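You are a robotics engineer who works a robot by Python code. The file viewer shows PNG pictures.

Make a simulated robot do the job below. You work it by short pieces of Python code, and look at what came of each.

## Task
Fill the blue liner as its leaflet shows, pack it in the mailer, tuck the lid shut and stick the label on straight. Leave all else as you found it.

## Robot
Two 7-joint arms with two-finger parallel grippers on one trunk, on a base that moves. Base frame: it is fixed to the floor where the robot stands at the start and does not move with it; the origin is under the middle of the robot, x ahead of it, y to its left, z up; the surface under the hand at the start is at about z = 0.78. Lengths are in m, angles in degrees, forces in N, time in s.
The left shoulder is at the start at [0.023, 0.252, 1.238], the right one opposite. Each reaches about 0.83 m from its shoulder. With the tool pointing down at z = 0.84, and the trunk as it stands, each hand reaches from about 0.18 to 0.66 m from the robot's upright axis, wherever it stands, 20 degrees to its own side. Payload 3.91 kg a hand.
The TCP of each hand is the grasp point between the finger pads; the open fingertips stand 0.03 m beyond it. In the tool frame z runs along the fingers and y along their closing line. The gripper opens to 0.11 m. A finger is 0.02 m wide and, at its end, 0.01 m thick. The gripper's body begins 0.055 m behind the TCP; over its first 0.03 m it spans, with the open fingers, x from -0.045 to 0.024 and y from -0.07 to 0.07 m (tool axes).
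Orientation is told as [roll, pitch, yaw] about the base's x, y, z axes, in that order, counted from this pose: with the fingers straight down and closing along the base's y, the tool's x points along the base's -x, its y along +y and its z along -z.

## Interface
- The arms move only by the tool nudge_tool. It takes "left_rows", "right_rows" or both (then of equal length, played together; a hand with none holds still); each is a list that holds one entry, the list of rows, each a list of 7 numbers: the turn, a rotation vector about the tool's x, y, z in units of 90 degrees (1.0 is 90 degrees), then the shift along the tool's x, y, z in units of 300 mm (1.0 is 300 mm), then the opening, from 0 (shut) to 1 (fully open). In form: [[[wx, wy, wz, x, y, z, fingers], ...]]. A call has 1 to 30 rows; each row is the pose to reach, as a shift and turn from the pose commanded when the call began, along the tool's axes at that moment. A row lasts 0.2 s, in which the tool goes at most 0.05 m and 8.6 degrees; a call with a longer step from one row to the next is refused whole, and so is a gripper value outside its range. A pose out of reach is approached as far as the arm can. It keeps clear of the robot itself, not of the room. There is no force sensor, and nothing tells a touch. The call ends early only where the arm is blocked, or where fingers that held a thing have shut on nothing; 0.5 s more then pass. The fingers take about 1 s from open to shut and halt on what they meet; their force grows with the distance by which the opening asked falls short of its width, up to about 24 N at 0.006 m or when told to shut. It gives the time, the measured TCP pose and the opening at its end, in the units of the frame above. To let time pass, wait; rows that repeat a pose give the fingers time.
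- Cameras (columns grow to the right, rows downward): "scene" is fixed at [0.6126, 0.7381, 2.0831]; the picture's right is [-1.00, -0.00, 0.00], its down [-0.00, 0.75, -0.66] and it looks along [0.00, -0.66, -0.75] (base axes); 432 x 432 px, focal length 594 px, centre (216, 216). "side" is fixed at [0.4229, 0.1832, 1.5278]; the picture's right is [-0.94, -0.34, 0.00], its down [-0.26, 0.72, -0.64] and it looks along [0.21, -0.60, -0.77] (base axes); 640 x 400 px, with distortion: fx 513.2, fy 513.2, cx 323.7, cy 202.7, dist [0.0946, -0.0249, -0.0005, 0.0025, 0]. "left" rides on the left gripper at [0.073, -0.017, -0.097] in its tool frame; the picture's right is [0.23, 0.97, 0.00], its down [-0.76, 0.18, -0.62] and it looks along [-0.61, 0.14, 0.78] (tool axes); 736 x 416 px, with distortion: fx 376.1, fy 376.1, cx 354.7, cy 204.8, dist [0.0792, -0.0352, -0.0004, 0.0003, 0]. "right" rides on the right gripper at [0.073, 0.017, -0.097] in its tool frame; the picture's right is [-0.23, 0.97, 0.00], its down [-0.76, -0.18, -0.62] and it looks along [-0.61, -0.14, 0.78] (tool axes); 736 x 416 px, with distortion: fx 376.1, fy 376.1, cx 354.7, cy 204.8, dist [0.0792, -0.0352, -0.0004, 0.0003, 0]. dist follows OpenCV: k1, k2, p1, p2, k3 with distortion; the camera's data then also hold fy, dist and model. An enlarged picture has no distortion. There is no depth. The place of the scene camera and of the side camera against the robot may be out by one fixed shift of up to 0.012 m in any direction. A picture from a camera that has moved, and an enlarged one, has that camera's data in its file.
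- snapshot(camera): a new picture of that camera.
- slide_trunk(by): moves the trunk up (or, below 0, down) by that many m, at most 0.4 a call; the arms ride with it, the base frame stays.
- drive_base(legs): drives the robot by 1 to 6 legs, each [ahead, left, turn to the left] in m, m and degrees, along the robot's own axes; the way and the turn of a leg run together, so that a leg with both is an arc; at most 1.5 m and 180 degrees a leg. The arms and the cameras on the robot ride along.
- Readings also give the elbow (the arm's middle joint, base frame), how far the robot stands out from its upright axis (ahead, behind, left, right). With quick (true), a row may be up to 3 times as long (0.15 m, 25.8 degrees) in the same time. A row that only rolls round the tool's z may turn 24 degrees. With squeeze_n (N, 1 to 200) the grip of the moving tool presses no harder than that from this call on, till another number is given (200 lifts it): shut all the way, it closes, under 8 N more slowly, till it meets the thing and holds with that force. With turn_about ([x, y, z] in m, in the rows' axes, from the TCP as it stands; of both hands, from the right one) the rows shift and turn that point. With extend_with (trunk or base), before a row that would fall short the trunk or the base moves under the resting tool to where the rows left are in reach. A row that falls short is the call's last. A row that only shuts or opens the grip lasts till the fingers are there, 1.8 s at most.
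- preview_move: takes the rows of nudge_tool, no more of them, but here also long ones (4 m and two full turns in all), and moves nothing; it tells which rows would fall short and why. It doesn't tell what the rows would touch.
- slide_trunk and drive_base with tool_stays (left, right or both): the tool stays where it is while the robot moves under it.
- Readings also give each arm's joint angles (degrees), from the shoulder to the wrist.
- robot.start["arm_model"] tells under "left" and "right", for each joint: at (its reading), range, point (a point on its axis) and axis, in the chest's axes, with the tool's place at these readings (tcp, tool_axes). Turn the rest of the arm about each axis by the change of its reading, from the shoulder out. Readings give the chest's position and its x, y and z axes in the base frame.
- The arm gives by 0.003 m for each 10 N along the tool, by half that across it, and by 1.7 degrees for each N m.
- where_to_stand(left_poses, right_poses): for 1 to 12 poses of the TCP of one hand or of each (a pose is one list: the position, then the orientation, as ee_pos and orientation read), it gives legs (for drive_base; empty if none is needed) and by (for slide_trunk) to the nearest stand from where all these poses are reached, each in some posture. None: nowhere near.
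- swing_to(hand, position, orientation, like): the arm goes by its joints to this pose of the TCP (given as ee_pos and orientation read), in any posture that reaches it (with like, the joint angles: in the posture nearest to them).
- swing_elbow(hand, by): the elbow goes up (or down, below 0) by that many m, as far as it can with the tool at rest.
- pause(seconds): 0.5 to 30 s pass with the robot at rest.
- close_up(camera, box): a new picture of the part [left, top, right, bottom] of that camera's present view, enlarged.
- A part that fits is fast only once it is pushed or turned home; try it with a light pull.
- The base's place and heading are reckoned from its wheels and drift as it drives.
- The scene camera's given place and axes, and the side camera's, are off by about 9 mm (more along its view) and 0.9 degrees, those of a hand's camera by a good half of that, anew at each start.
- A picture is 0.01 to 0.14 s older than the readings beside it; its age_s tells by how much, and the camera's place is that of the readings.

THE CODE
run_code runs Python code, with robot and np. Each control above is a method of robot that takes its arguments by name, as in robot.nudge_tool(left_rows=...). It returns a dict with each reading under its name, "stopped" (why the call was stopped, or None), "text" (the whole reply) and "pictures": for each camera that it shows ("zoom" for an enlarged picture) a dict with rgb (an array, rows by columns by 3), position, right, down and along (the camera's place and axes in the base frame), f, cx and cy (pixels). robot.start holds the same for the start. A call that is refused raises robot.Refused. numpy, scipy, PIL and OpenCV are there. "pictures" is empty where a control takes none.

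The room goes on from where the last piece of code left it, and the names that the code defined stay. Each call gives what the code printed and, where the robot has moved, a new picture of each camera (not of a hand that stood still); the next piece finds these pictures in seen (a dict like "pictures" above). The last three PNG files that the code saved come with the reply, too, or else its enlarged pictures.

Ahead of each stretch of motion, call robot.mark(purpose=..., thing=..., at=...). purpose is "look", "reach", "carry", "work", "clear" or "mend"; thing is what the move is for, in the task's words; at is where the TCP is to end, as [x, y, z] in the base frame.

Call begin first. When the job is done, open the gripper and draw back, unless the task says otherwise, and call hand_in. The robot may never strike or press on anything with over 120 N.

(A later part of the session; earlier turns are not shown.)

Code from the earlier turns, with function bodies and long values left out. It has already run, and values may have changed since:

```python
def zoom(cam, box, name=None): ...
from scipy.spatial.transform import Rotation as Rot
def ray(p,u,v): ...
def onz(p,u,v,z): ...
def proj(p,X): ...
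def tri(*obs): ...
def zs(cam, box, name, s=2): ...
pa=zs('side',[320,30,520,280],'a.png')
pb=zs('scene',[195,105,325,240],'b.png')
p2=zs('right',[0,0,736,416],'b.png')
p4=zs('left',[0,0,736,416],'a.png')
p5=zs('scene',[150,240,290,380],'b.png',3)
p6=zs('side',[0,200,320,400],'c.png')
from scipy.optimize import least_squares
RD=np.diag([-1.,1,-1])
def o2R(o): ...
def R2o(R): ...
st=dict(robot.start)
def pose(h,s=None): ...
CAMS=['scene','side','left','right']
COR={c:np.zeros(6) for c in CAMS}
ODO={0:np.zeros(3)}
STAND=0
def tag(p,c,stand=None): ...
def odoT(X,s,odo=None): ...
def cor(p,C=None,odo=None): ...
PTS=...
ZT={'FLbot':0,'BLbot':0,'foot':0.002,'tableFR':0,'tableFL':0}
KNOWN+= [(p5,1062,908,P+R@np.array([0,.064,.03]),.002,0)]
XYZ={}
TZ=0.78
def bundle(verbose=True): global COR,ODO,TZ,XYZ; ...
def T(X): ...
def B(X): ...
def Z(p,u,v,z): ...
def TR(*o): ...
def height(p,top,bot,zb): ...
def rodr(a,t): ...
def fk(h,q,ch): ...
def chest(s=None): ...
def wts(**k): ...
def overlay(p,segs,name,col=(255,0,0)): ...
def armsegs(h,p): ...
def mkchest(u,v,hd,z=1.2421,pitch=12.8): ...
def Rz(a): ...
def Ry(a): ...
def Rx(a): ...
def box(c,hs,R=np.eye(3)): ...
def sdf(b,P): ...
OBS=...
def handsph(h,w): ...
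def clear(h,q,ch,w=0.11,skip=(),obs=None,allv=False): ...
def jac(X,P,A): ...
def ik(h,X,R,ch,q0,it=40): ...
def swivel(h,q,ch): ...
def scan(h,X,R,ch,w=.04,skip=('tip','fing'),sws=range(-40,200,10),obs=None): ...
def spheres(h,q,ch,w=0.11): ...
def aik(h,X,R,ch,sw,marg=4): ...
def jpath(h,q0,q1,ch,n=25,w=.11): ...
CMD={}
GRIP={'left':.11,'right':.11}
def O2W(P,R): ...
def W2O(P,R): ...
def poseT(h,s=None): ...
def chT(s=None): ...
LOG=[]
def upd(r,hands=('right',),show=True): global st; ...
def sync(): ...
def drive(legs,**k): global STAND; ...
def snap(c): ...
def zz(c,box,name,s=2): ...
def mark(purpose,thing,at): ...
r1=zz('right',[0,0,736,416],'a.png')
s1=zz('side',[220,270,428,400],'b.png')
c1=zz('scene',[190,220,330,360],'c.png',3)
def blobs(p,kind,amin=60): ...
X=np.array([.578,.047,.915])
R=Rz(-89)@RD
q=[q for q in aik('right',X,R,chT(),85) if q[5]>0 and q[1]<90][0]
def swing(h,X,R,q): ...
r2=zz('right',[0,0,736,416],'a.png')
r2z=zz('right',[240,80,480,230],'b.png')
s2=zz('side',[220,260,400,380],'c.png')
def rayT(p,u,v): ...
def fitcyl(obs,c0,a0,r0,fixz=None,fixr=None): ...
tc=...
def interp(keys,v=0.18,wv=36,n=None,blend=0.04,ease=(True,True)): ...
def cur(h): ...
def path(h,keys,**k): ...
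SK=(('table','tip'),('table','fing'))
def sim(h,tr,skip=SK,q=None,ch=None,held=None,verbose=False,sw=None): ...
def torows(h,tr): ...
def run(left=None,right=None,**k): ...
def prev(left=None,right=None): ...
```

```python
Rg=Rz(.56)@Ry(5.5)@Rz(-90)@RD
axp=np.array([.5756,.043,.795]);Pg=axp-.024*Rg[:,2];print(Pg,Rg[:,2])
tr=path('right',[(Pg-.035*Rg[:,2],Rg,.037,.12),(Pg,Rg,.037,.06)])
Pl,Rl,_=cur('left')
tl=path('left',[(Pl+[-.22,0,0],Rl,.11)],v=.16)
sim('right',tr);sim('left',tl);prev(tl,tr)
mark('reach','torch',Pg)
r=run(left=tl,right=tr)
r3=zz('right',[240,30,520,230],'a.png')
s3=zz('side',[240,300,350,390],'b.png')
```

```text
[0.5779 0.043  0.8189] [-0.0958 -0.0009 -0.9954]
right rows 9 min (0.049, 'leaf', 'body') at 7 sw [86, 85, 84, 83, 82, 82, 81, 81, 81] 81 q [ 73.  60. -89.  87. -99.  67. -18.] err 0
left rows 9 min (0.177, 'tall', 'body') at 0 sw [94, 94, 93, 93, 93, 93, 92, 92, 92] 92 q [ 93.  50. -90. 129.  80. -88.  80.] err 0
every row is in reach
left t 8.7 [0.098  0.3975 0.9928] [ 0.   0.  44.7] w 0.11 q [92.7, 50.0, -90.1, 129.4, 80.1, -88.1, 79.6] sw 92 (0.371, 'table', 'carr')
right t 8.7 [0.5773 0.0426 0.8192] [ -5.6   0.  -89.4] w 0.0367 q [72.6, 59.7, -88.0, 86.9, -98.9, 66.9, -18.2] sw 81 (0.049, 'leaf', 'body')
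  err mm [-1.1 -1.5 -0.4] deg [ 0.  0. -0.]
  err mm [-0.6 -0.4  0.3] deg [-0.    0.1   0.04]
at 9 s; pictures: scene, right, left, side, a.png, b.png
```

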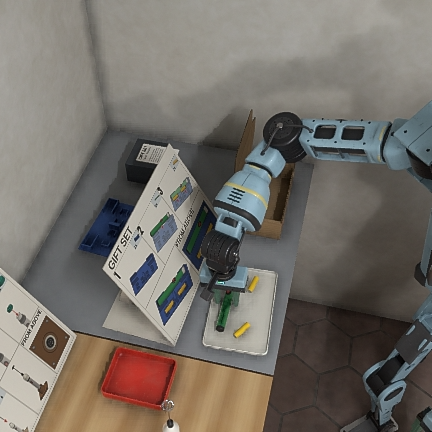

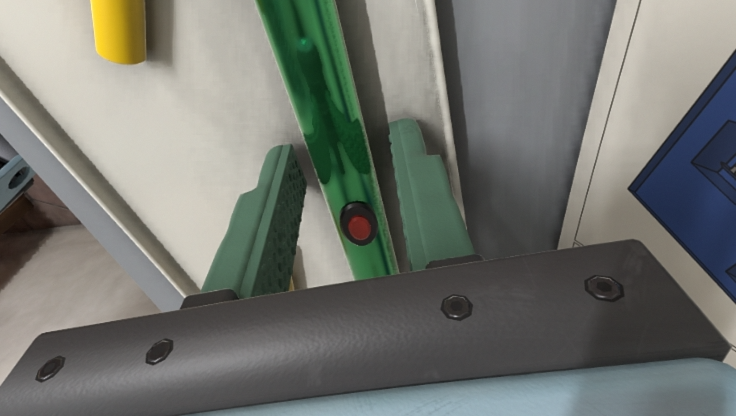

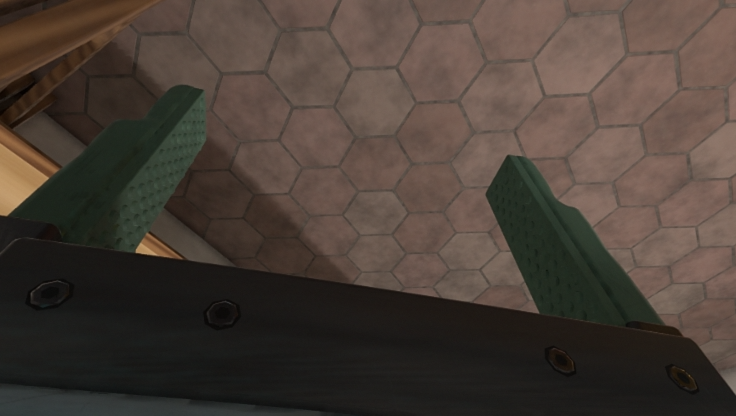

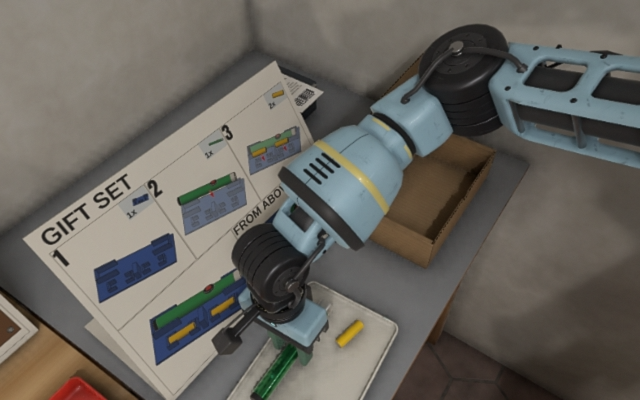

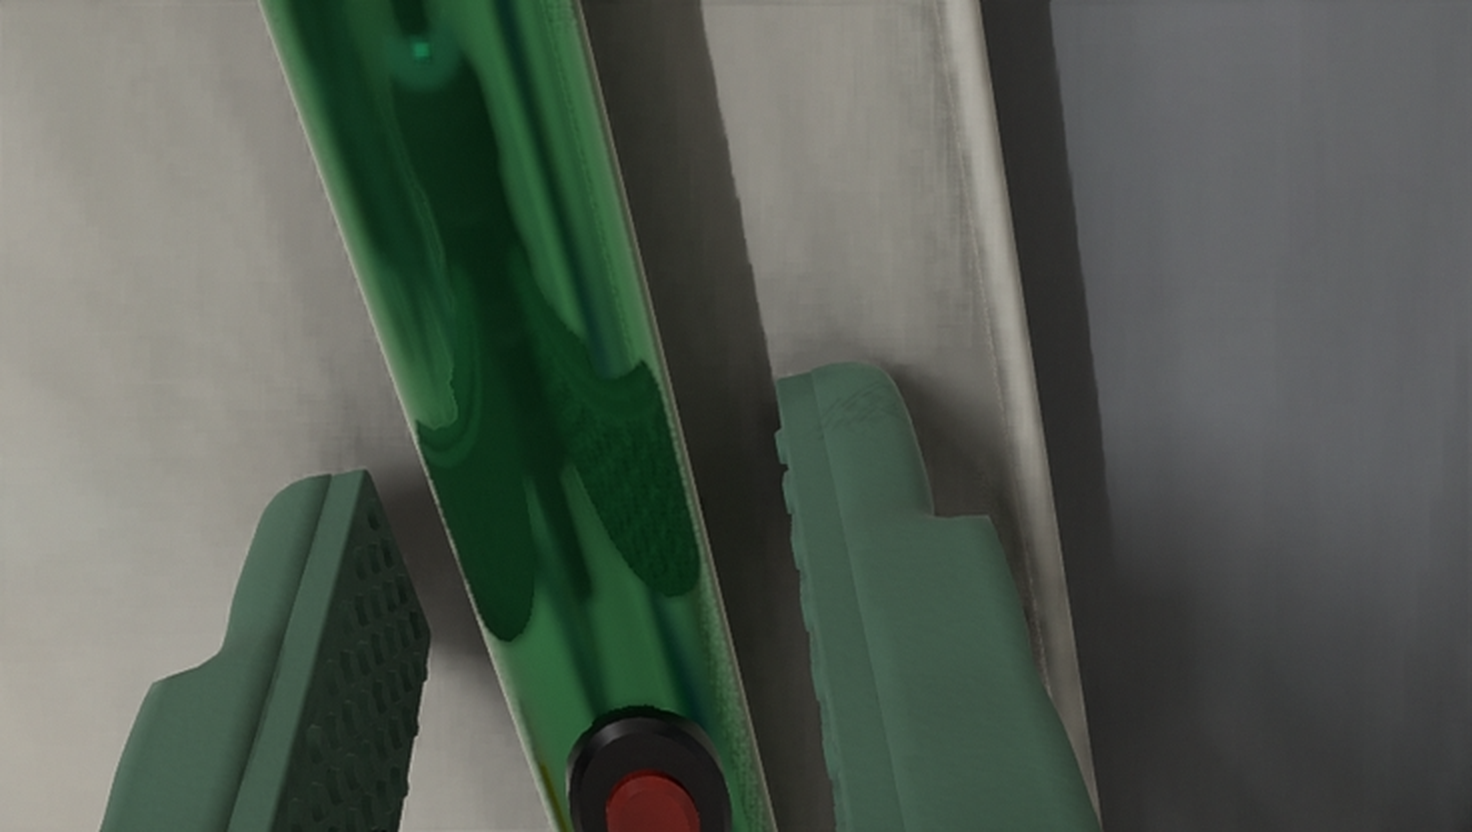

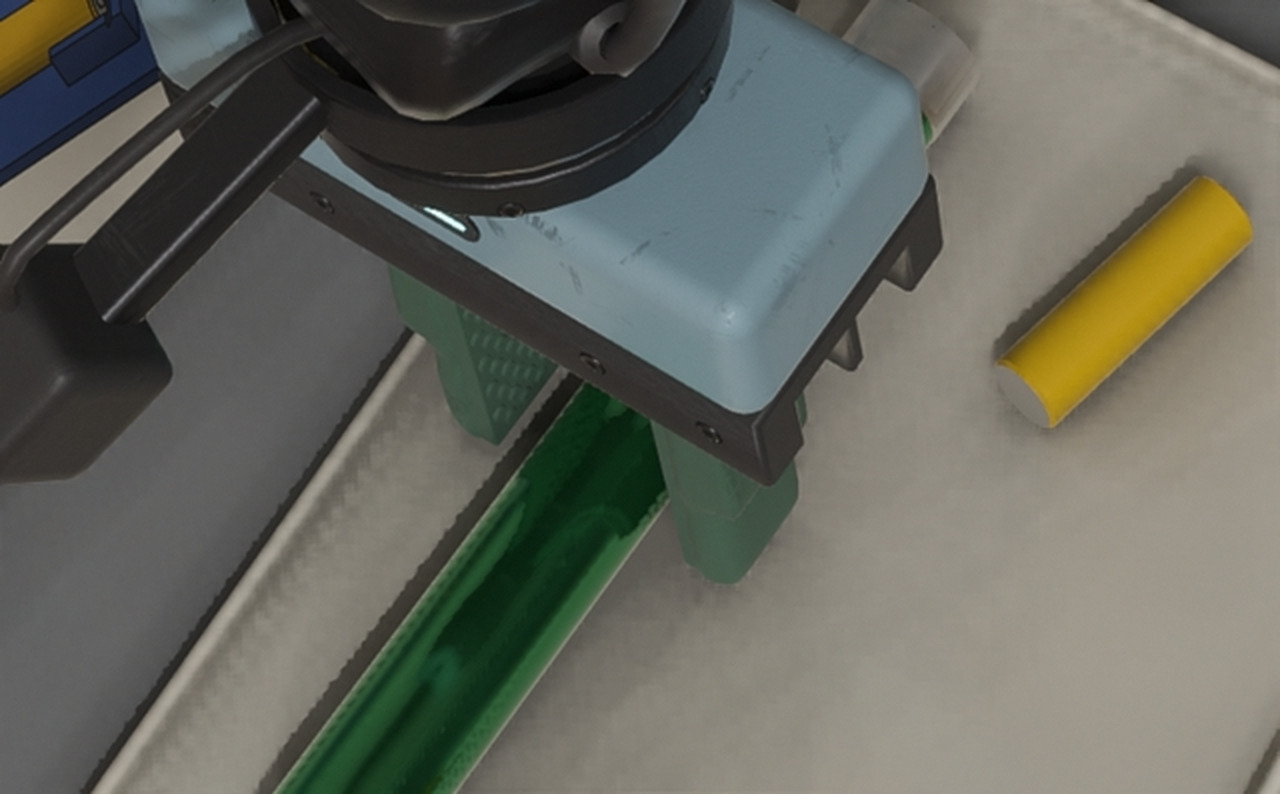

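```python
def grip(h,w,**k):
    P,R,_=cur(h);return run(**{h:[(P,R,w)]},**k)
r=grip('right',0.0)
r4=zz('right',[240,30,560,280],'a.png');st4=dict(st)
HT=np.array([[x,0,.024,.012] for x in np.linspace(-.08,.08,9)])
Rp=Rz(-4.4)@Ry(-5.5)@Rz(-90)@RD
tr=path('right',[([.58,.043,.90],Rg,0),([.63,.02,1.03],Rz(-92)@RD,0),([.72,-.013,1.115],Rp,0)],blend=.06)
q=sim('right',tr,held=HT)
c0=chT();print(c0[0]);d=np.array([.26,-.086,c0[0][2]])-c0[0]
for t in np.linspace(0,1,6): print(clear('right',q,(c0[0]+t*d,c0[1]),.022),clear('left',st['left_joint angles'],(c0[0]+t*d,c0[1])))
ch2=(c0[0]+d,c0[1])
t2=interp([(tr[-1][0]+d,Rp,0),(np.array([.9855,-.126,.818]),Rp,0)])
q2=sim('right',t2,held=HT,q=q,ch=ch2,verbose=True)
```

```text
right t 9.5 [0.5774 0.0425 0.8192] [ -5.6   0.  -89.4] w 0.0215 q [72.6, 59.7, -88.0, 86.9, -98.9, 66.9, -18.2] sw 81 (0.049, 'leaf', 'body')
  err mm [-0.5 -0.5  0.3] deg [-0.    0.1   0.04]
right rows 13 min (0.05, 'leaf', 'body') at 0 sw [81, 82, 84, 85, 87, 89, 91, 93, 95, 97, 99, 100, 100] 100 q [101.  67. -77.  78. -98.  99. -32.] err 0
[-0.0064  0.0255  1.243 ]
(0.083, 'leaf', 'tip') (0.334, 'table', 'tip')
(0.046, 'leaf', 'tip') (0.291, 'table', 'tip')
(0.038, 'leaf', 'tip') (0.251, 'table', 'tip')
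(0.064, 'leaf', 'tip') (0.218, 'table', 'tip')
(0.111, 'leaf', 'tip') (0.194, 'table', 'tip')
(0.078, 'wallB', 'body') (0.169, 'tall', 'body')
[ 0.9864 -0.1245  1.1102] [101.  67. -77.  78. -98.  98. -32.] 100 (0.078, 'wallB', 'body') 0
[ 0.9863 -0.1246  1.0842] [ 98.  68. -78.  79. -98.  95. -31.] 98 (0.078, 'wallB', 'body') 0
[ 0.9862 -0.1248  1.0498] [ 95.  68. -79.  79. -98.  90. -31.] 95 (0.078, 'wallB', 'body') 0
[ 0.9861 -0.125   1.0172] [ 91.  68. -80.  79. -99.  86. -30.] 92 (0.078, 'wallB', 'body') 0
[ 0.986  -0.1252  0.9828] [ 88.  68. -81.  78. -99.  82. -30.] 90 (0.079, 'wallB', 'body') 0
[ 0.9859 -0.1253  0.9502] [  85.   67.  -82.   76. -100.   77.  -30.] 87 (0.079, 'wallB', 'body') 0
[ 0.9858 -0.1255  0.9158] [  82.   65.  -83.   74. -100.   73.  -31.] 85 (0.069, 'leaf', 'fore') 0
[ 0.9857 -0.1257  0.8832] [  79.   63.  -84.   71. -100.   69.  -31.] 83 (0.052, 'leaf', 'fore') 0
[ 0.9856 -0.1258  0.8488] [  76.   61.  -85.   67. -100.   65.  -32.] 81 (0.036, 'leaf', 'fore') 0
[ 0.9855 -0.126   0.8228] [  74.   58.  -85.   63. -100.   62.  -34.] 79 (0.025, 'leaf', 'fore') 0
[ 0.9855 -0.126   0.818 ] [ 73.  58. -85.  62. -99.  61. -34.] 79 (0.023, 'leaf', 'fore') 0
right rows 11 min (0.023, 'leaf', 'fore') at 10 sw [100, 98, 95, 92, 90, 87, 85, 83, 81, 79, 79] 79 q [ 73.  58. -85.  62. -99.  61. -34.] err 0
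at 10 s; pictures: scene, right, side, a.png
```

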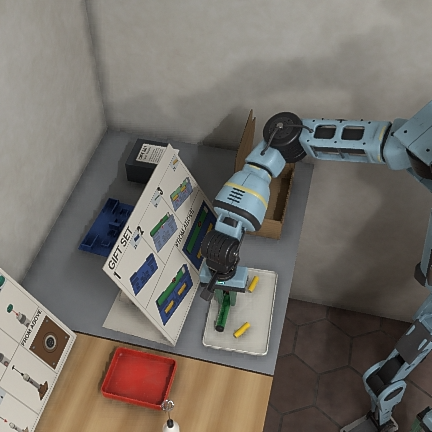

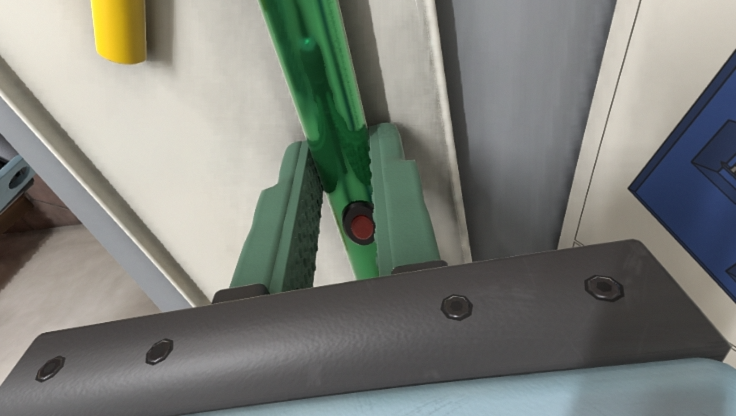

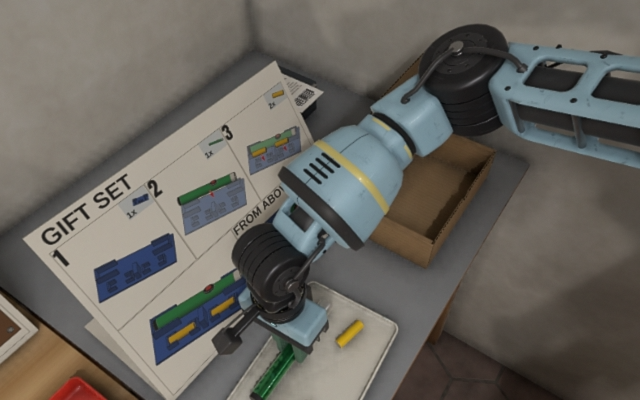

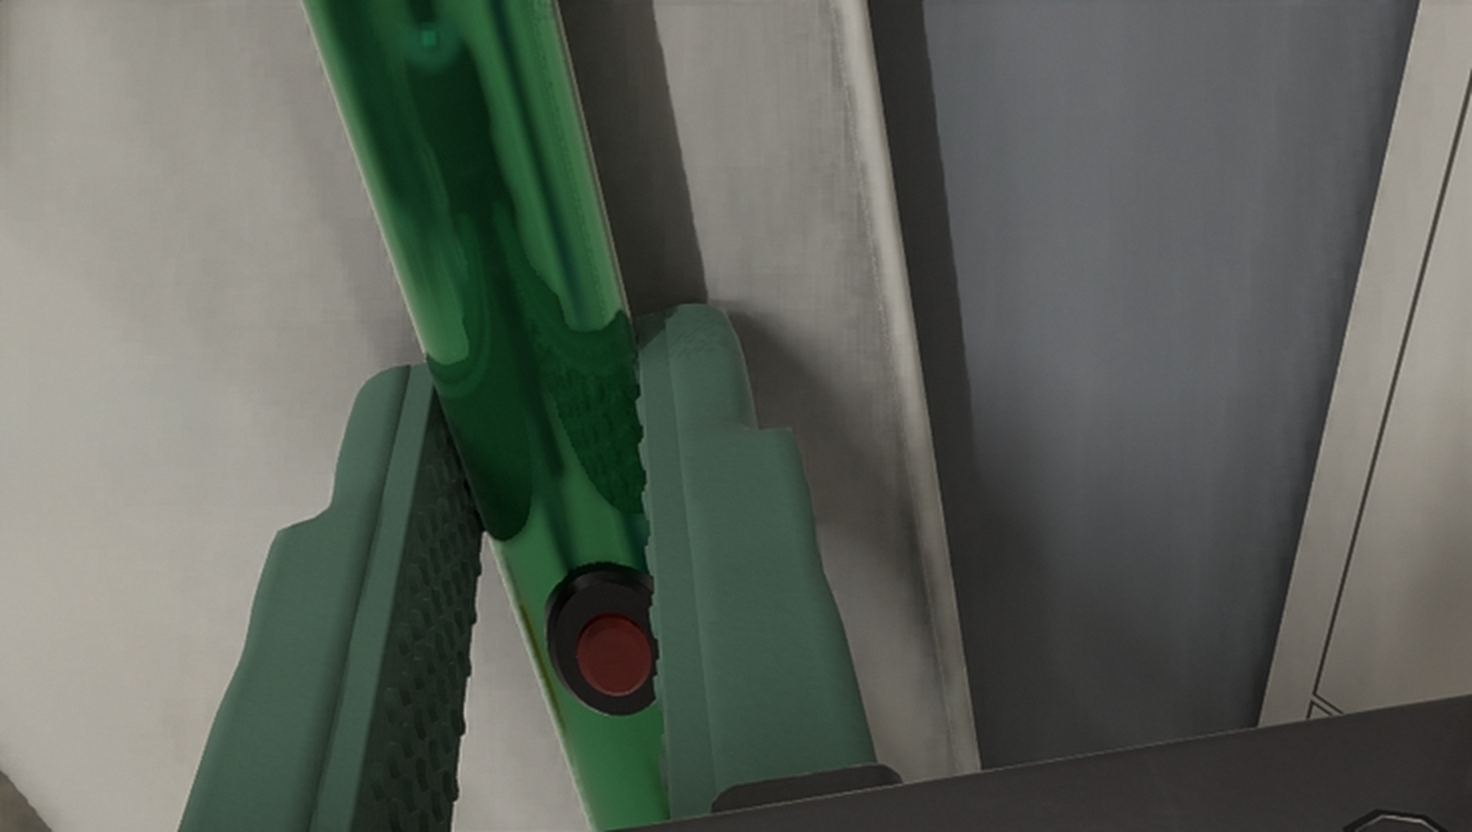

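```python
mark('carry','torch',[.9855,-.126,.818])
prev(right=tr)
r=run(right=tr)
def legto(u,v,hd=None):
    p,R=chT();h0=np.degrees(np.arctan2(-R[0,1],R[1,1]));d=Rz(-h0)@(np.array([u,v,0])-[p[0],p[1],0])
    return [round(float(d[0]),4),round(float(d[1]),4),0.0 if hd is None else round(float(hd-h0),2)]
print(legto(.26,-.086))
if not r['stopped'] and st['right_grip_width']>.018:
    r=drive([legto(.26,-.086)])
```

```text
every row is in reach
right t 12.4 [ 0.7208 -0.0126  1.1153] [  5.7  -0.1 -94.1] w 0.0215 q [100.4, 66.9, -75.2, 77.4, -98.7, 99.4, -31.9] sw 101 (0.082, 'leaf', 'tip')
  err mm [0.8 0.4 0.3] deg [-0.11 -0.19  0.3 ]
[0.1107, -0.2667, 0.0]
left t 15.7 [0.3641 0.2855 0.9921] [ 0.  0. 45.] w 0.11 q [92.7, 50.0, -90.1, 129.3, 80.1, -88.1, 79.6] sw 92 (0.17, 'tall', 'body')
right t 15.7 [ 0.9861 -0.1234  1.1142] [  5.7  -0.1 -94. ] w 0.0215 q [100.4, 66.9, -75.2, 77.6, -98.7, 99.4, -31.8] sw 101 (0.078, 'wallB', 'body')
t: 15.7
left_ee_pos: [0.4226, 0.1932, 0.9921]
left_orientation: [0.0, 0.0, 31.4]
left_grip_width: 0.11
left_joint angles: [92.7, 50.0, -90.1, 129.3, 80.1, -88.1, 79.6]
left_elbow: [0.1941, 0.4044, 1.1993]
right_ee_pos: [0.9311, -0.3505, 1.1142]
right_orientation: [5.7, -0.1, -107.6]
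right_grip_width: 0.0215
right_joint angles: [100.4, 66.9, -75.2, 77.6, -98.7, 99.4, -31.8]
right_elbow: [0.6692, -0.5181, 1.2389]
trunk travel left (down, up): [-0.492, 0.023]
robot x, y, heading: [0.2291, -0.1422, 31.5]
stands out: [0.578, 0.28, 0.551, 0.613]
chest position: [0.2338, -0.1461, 1.2437]
chest axes: [[0.8337, 0.5068, -0.2191], [-0.5194, 0.8545, 0.0004], [0.1874, 0.1135, 0.9757]]
at 16 s; pictures: scene, right, left, side
```

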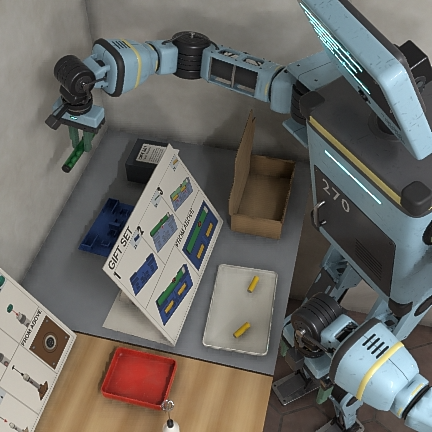

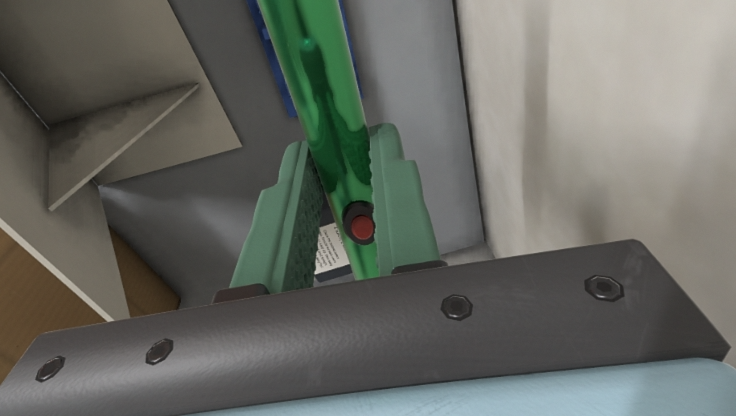

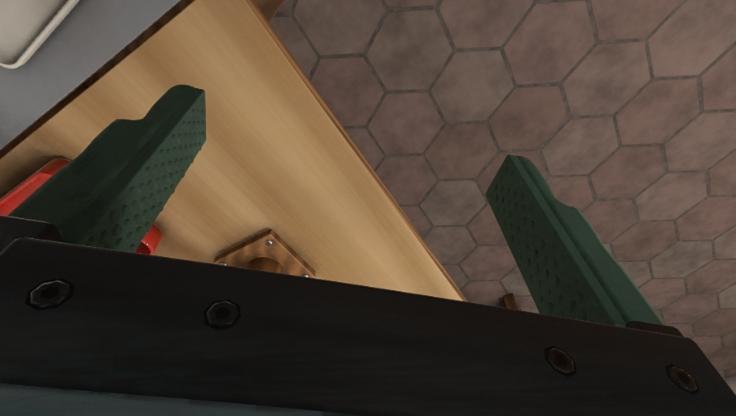

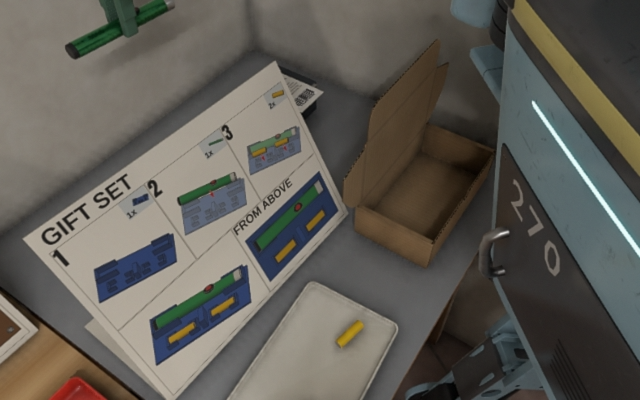

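```python
r5=zz('right',[0,0,736,416],'a.png')
s5=zz('side',[50,0,190,80],'b.png')
c5=zz('scene',[40,100,120,180],'c.png',2)
def tooln(h,loc,s=None):
    P,R=poseT(h,s);return np.atleast_2d(loc)@R.T+P
def pj(p,X): return proj(cor(p),B(np.atleast_2d(X)))
print('tail',pj(s5,tooln('right',[.086,0,.024])),pj(c5,tooln('right',[.086,0,.024])))
print('leaf',pj(r5,T(XYZ['leafBR'])))
```

```text
tail [[211.3807 489.613 ]] [[287.8238 735.8959]]
leaf [[199.9738 371.783 ]]
at 16 s; pictures: a.png, b.png, c.png
```

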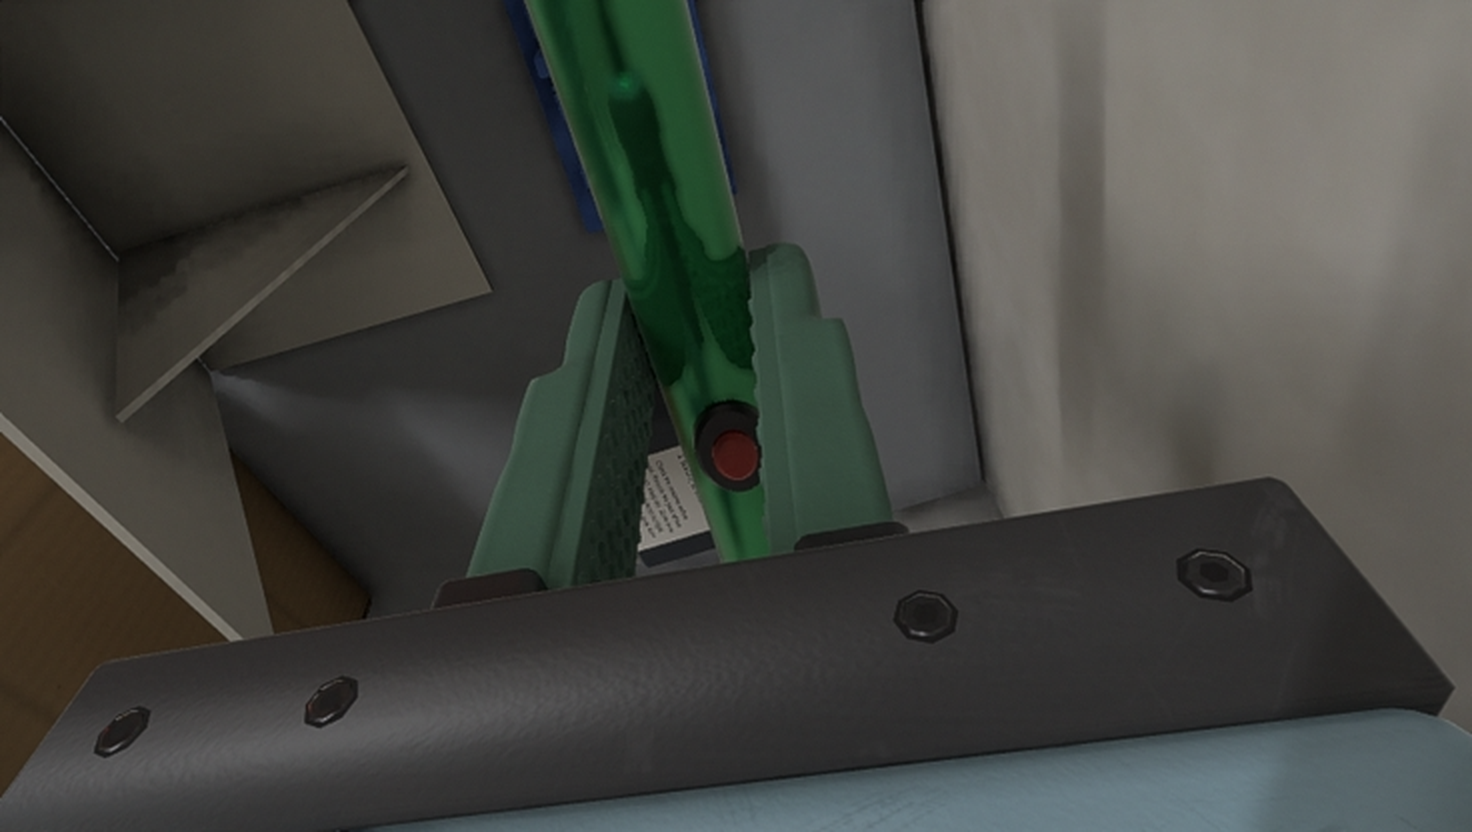

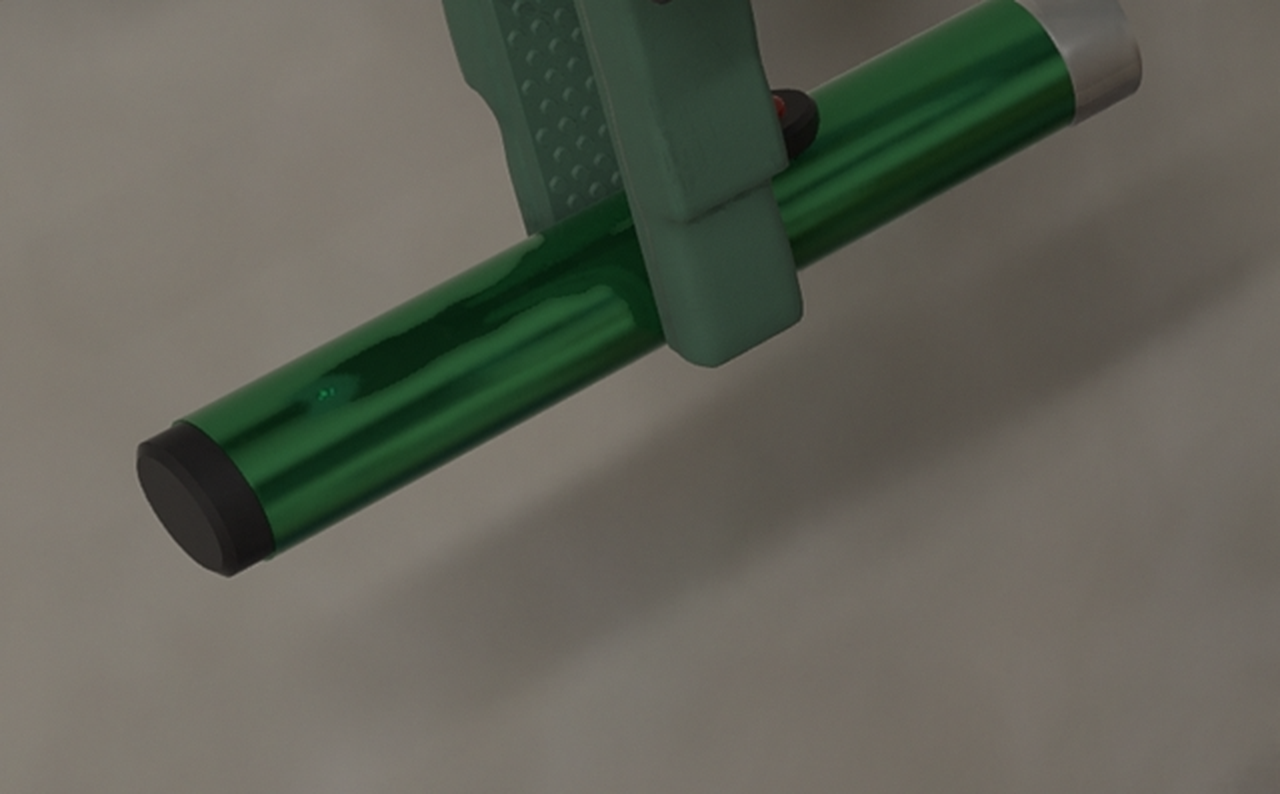

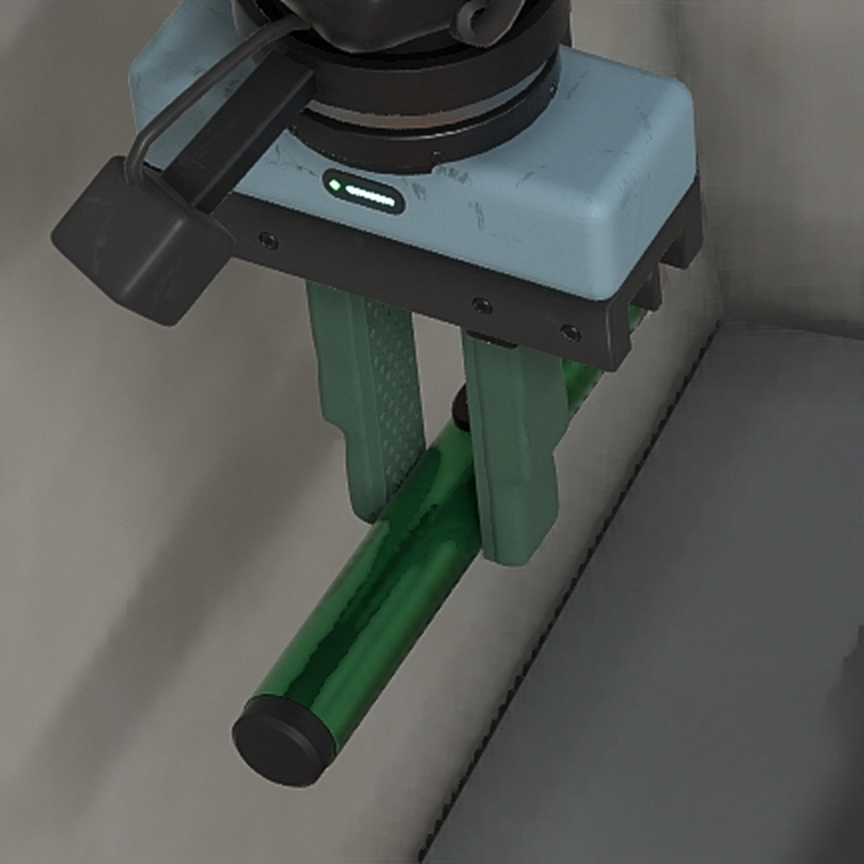

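```python
print([(i,l['t']) for i,l in enumerate(LOG)])
s2['st']=LOG[1];s3['st']=LOG[2]
for p in(r5,s5,c5): p['st']=dict(st)
def zz(c,box,name,s=2):
    p=tag(zs(c,[float(b) for b in box],name,s),c);p['st']=dict(st);return p
TP={'sc1':[(r5,122,731),(c5,570,333),(s2,588,402),(s3,708,433)],
'sc2':[(r5,330,701),(c5,482,305),(s2,489,341),(s3,591,363)],
'sc3':[(r5,925,616),(c5,267,240),(s2,258,199),(s3,321,202)]}
TXYZ={'sc1':np.array([.023,-.05,-.06]),'sc2':np.array([.023,-.03,-.06]),'sc3':np.array([.023,.03,-.06])}
P,R=pose('right')
KNOWN+=[(s5,182,515,P+R@[.086,0,.024],.001,STAND),(c5,276,750,P+R@[.086,0,.024],.001,STAND)]
PTS['tableBR']=[(r5,978,482),(c5,722,322)];ZT['tableBR']=0
from scipy.sparse import lil_matrix
def bundle(verbose=False):
    global COR,XYZ,TZ,ODO,TXYZ
    names=list(PTS);tn=list(TP); stands=[s for s in ODO if s!=0]
    X0=[XYZ[n] if n in XYZ else tri(*[(cor(p),u,v) for p,u,v in PTS[n]])[0] for n in names]+[TXYZ[n] for n in tn]
    ns=3*len(stands); tps={id(p):pose('right',p['st']) for n in tn for p,_,_ in TP[n]}
    def unpack(x):
        C={c:x[6*i:6*i+6] for i,c in enumerate(CAMS)}
        od={0:np.zeros(3)}; od.update({s:x[25+3*i:28+3*i] for i,s in enumerate(stands)})
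        return C,x[24],od,x[25+ns:].reshape(-1,3)
    cache={}
    def f(x,rep=False):
        C,tz,od,X=unpack(x); r=[]
        def cc(p):
            k=(id(p),C[p['cam']].tobytes(),od[p['stand']].tobytes())
            if k not in cache:
                q=cor(p,C,od);cache[k]=(q['position'],np.stack([q['right'],q['down'],q['along']]))
            return cache[k]
        def er(p,u,v,Xi):
            o,M=cc(p);c=M@(Xi-o);return c[0]/c[2]-(u-p['cx'])/p['f'],c[1]/c[2]-(v-p['cy'])/p['f'],c[2]
        for c in CAMS:
            k=1 if c in('scene','side') else .55
            r+=list(C[c][:3]/(np.radians(.6)*k))+list(C[c][3:]/((.009 if k==1 else .0035)))
        r.append((tz-.78)/.005)
        for s in stands: r+=list((od[s]-od[s-1])/np.array([.01,.01,.015]))
        for i,(n,Xi) in enumerate(zip(names+tn,X)):
            es=[]
            for p,u,v in (PTS[n] if i<len(names) else TP[n]):
                Xw=Xi
                if i>=len(names):
                    P,R=tps[id(p)];Xw=odoT(P+R@Xi,p['stand'],od)[0]
                a,b,d=er(p,u,v,Xw)
                sg=.0005 if p['cam'] in('scene','side') else np.hypot(.0005,.002*d)
                if i>=len(names): sg=.0007 if p['cam'] in('scene','side') else .0002
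                r+=[a*d/sg,b*d/sg]; es.append(np.hypot(a,b)*d*1000)
            if n in ZT: r.append((Xi[2]-tz-ZT[n])/.001)
            if rep: print(n,T(Xi) if i<len(names) else Xi,np.round(es,1))
        for p,u,v,Xk,sg,s in KNOWN:
            if s: Xk=odoT(Xk,s,od)[0]
            a,b,d=er(p,u,v,Xk);r+=[a*d/sg,b*d/sg]
            if rep: print('known',p['cam'],np.round([a*d*1000,b*d*1000],1))
        s2_,s3_=X[len(names)+1],X[len(names)+2]
        r+=[(s2_[1]+s3_[1])/.0002,(s2_[0]-s3_[0])/.0002,(s2_[2]-s3_[2])/.0002]
        return np.array(r)
    x0=np.concatenate([COR[c] for c in CAMS]+[[TZ]]+[ODO[s] for s in stands]+X0)
    s=least_squares(f,x0,loss='soft_l1',x_scale=0.01,max_nfev=12)
    COR,TZ,ODO,X=unpack(s.x); XYZ=dict(zip(names,X));TXYZ=dict(zip(tn,X[len(names):]))
    if verbose: f(s.x,True)
    for c in CAMS: print(c,np.degrees(COR[c][:3]),COR[c][3:])
    print('TZ',TZ,ODO[STAND],s.cost)
bundle(True)
print(poseT('right'))
```

```text
[(0, 2.0), (1, 6.4), (2, 8.7), (3, 9.5), (4, 12.4), (5, 15.7)]
FLtop [ 0.4819 -0.2009  0.8504] [0.4 0.2 0.6 0.6]
FRtop [ 0.4828 -0.4546  0.8458] [1.  0.9 0.2]
FLbot [ 0.4806 -0.2008  0.7815] [0.4 1.1 0.3]
BLbot [ 0.6218 -0.2001  0.7811] [0.7 0.2 0.7]
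BLtop [ 0.6215 -0.1981  0.8483] [0.4 0.6 0.5]
notch [ 0.483  -0.3267  0.8356] [0.1 0.2]
leafTR [ 0.801  -0.2325  1.0421] [0.3 0.4]
leafBR [ 0.6495 -0.222   0.7867] [0.2 0.2 0.2]
leafTL [0.8235 0.1876 1.0418] [0.6 0.5]
leafBLin [0.6742 0.1856 0.7909] [0.8 0.  0.1 0.2]
leafmid [ 0.6637 -0.014   0.7917] [0.1 0.1 0.9 0.3]
leafblue [ 0.6699 -0.0232  0.8033] [0.3 0.4 0.3 0.4]
leafblue2 [0.7002 0.177  0.8381] [0.1 0.1]
leafblue3 [ 0.7127 -0.0253  0.8778] [0.7 0.7]
foot [0.8623 0.1852 0.7832] [0.4 0.4]
cellA [0.5218 0.1153 0.7928] [0.2 0.1 0.9 0.2]
button [0.5783 0.0217 0.8093] [0.3 0.2 0.2 0.3 0.1 0.7]
tableFR [ 0.428  -0.5297  0.7801] [1.1 0.6]
tableFL [0.4256 0.2083 0.7794] [0.2 0.7]
cellB [ 0.5218 -0.0258  0.7925] [0.2 0.1 0.3 1.  1.6]
pbut [ 0.696  -0.1367  0.8583] [0.2 0.1 0.2 0.1 0.1]
pcell [ 0.6737 -0.1539  0.8205] [0.6 0.1 0.1 0. ]
pcell1 [ 0.6778 -0.0752  0.8205] [0.1 0.3 0.2 0. ]
pbut2 [0.7106 0.06   0.8641] [0.3 0.1 0.1]
lb4 [0.6722 0.0214 0.8027] [0.6 0.2 0.3 0.5]
cellBm [ 0.5274 -0.0032  0.7886] [0.2 0.2 0.3]
tableBR [ 1.1151 -0.5129  0.7886] [2.8 0.5]
sc1 [ 0.0244 -0.0451 -0.0636] [0.  0.4 0.3 0.1]
sc2 [ 0.0248 -0.0246 -0.0638] [0.1 0.7 0.4 0.4]
sc3 [ 0.0248  0.0246 -0.0638] [0.2 0.6 1.4 1.2]
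known right [ 0.1 -0.7]
known right [ 0.3 -0.3]
known right [-0.5  0. ]
known right [-0.4  0.4]
known left [ 0.2 -0.2]
known left [0.3 0.2]
known left [-0.4 -0.2]
known left [-0.3  0.5]
known side [ 1.2 -2. ]
known scene [ 1.6 -0.8]
known scene [-0.1  0.1]
known side [ 1.  -1.5]
known scene [ 0.8 -0.9]
scene [-0.4348  0.8014  0.2349] [-0.0016  0.0002  0.0048]
side [ 0.2063 -0.1147 -0.363 ] [0.003  0.0138 0.0125]
left [-0.0575 -0.2167  0.0099] [-0.0021  0.0019  0.0058]
right [ 0.4589 -0.0369  0.0686] [ 0.0034  0.0003 -0.0021]
TZ 0.7810366307107516 [-0.0028 -0.0011 -0.0128] 46.29219031083515
(array([ 0.9861, -0.1196,  1.1142]), array([[ 0.0691,  0.9927,  0.099 ],
       [ 0.9976, -0.0686, -0.0086],
       [-0.0017,  0.0993, -0.9951]]))
at 16 s; pictures: none, as the robot has not moved
```

```python
del PTS['tableBR']
r=upd(robot.swing_elbow(hand='right',by=0.06));print(r['right_elbow'])
tr=path('right',[([.9855,-.1245,.853],Rp,0)],v=.16,blend=.06)
sim('right',tr,held=HT,verbose=True)
sim('right',path('right',[([.9855,-.1245,.818],Rp,0)]),held=HT)
```

```text
right t 17.4 [ 0.9858 -0.1196  1.1145] [  5.7  -0.1 -94. ] w 0.0215 q [127.1, 66.2, -113.6, 77.7, -85.3, 88.1, -31.4] sw 83 (0.078, 'wallB', 'body')
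[0.6617, -0.5234, 1.2929]
[ 0.9861 -0.1196  1.1129] [ 127.   66. -114.   78.  -85.   88.  -31.] 83 (0.079, 'wallB', 'body') 0
[ 0.986  -0.1199  1.0999] [ 126.   67. -114.   78.  -86.   86.  -31.] 82 (0.079, 'wallB', 'body') 0
[ 0.986  -0.1204  1.0723] [ 123.   67. -115.   79.  -86.   83.  -30.] 80 (0.079, 'wallB', 'body') 0
[ 0.9859 -0.1209  1.0433] [ 120.   67. -116.   79.  -86.   79.  -30.] 78 (0.079, 'wallB', 'body') 0
[ 0.9859 -0.1215  1.0142] [ 117.   67. -117.   79.  -87.   75.  -30.] 76 (0.079, 'wallB', 'body') 0
[ 0.9858 -0.1221  0.9836] [ 114.   66. -118.   78.  -87.   71.  -30.] 73 (0.079, 'wallB', 'body') 0
[ 0.9857 -0.1226  0.953 ] [ 110.   65. -119.   77.  -87.   67.  -30.] 70 (0.079, 'wallB', 'body') 0
[ 0.9857 -0.1232  0.9239] [ 106.   64. -119.   75.  -86.   63.  -30.] 68 (0.079, 'wallB', 'body') 0
[ 0.9856 -0.1237  0.8949] [ 103.   62. -120.   72.  -86.   59.  -30.] 65 (0.073, 'leaf', 'fore') 0
[ 0.9855 -0.1242  0.8673] [  99.   60. -120.   69.  -84.   56.  -31.] 62 (0.06, 'leaf', 'fore') 0
[ 0.9855 -0.1245  0.8543] [  97.   59. -120.   68.  -84.   54.  -32.] 61 (0.054, 'leaf', 'fore') 0
[ 0.9855 -0.1245  0.853 ] [  97.   59. -120.   67.  -84.   54.  -32.] 61 (0.054, 'leaf', 'fore') 0
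right rows 12 min (0.054, 'leaf', 'fore') at 10 sw [83, 82, 80, 78, 76, 73, 70, 68, 65, 62, 61, 61] 61 q [  97.   59. -120.   67.  -84.   54.  -32.] err 0
right rows 11 min (0.041, 'leaf', 'fore') at 10 sw [83, 81, 79, 76, 73, 70, 67, 64, 61, 58, 58] 58 q [  92.   56. -120.   62.  -82.   50.  -34.] err 0
at 17 s; pictures: scene, side
```

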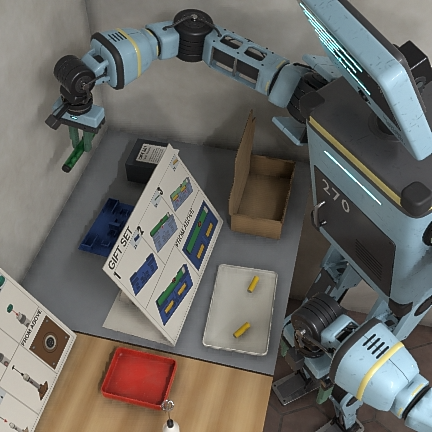

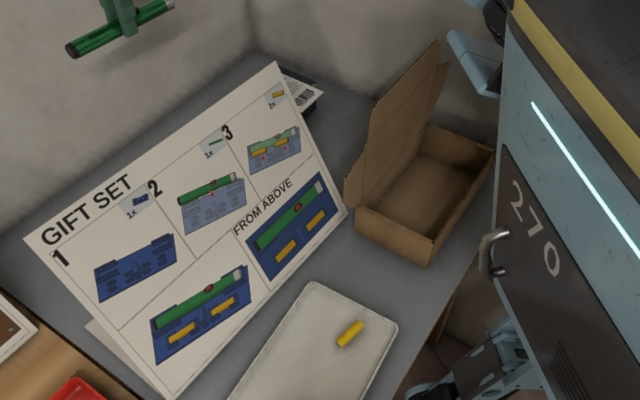

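```python
tr=path('right',[([.9855,-.1245,.848],Rp,0)],v=.17,blend=.06)
r=run(right=tr)
r6=zz('right',[100,0,600,300],'a.png')
c6=zz('scene',[70,190,145,265],'b.png',3)
```

```text
right t 19.9 [ 0.9836 -0.1239  0.8477] [  5.7  -0.1 -94.7] w 0.0215 q [96.4, 58.3, -120.3, 66.6, -83.5, 53.3, -31.7] sw 60 (0.052, 'leaf', 'fore')
  err mm [-1.9  0.6 -0.3] deg [-0.12 -0.19 -0.26]
at 20 s; pictures: scene, right, side, a.png, b.png
```

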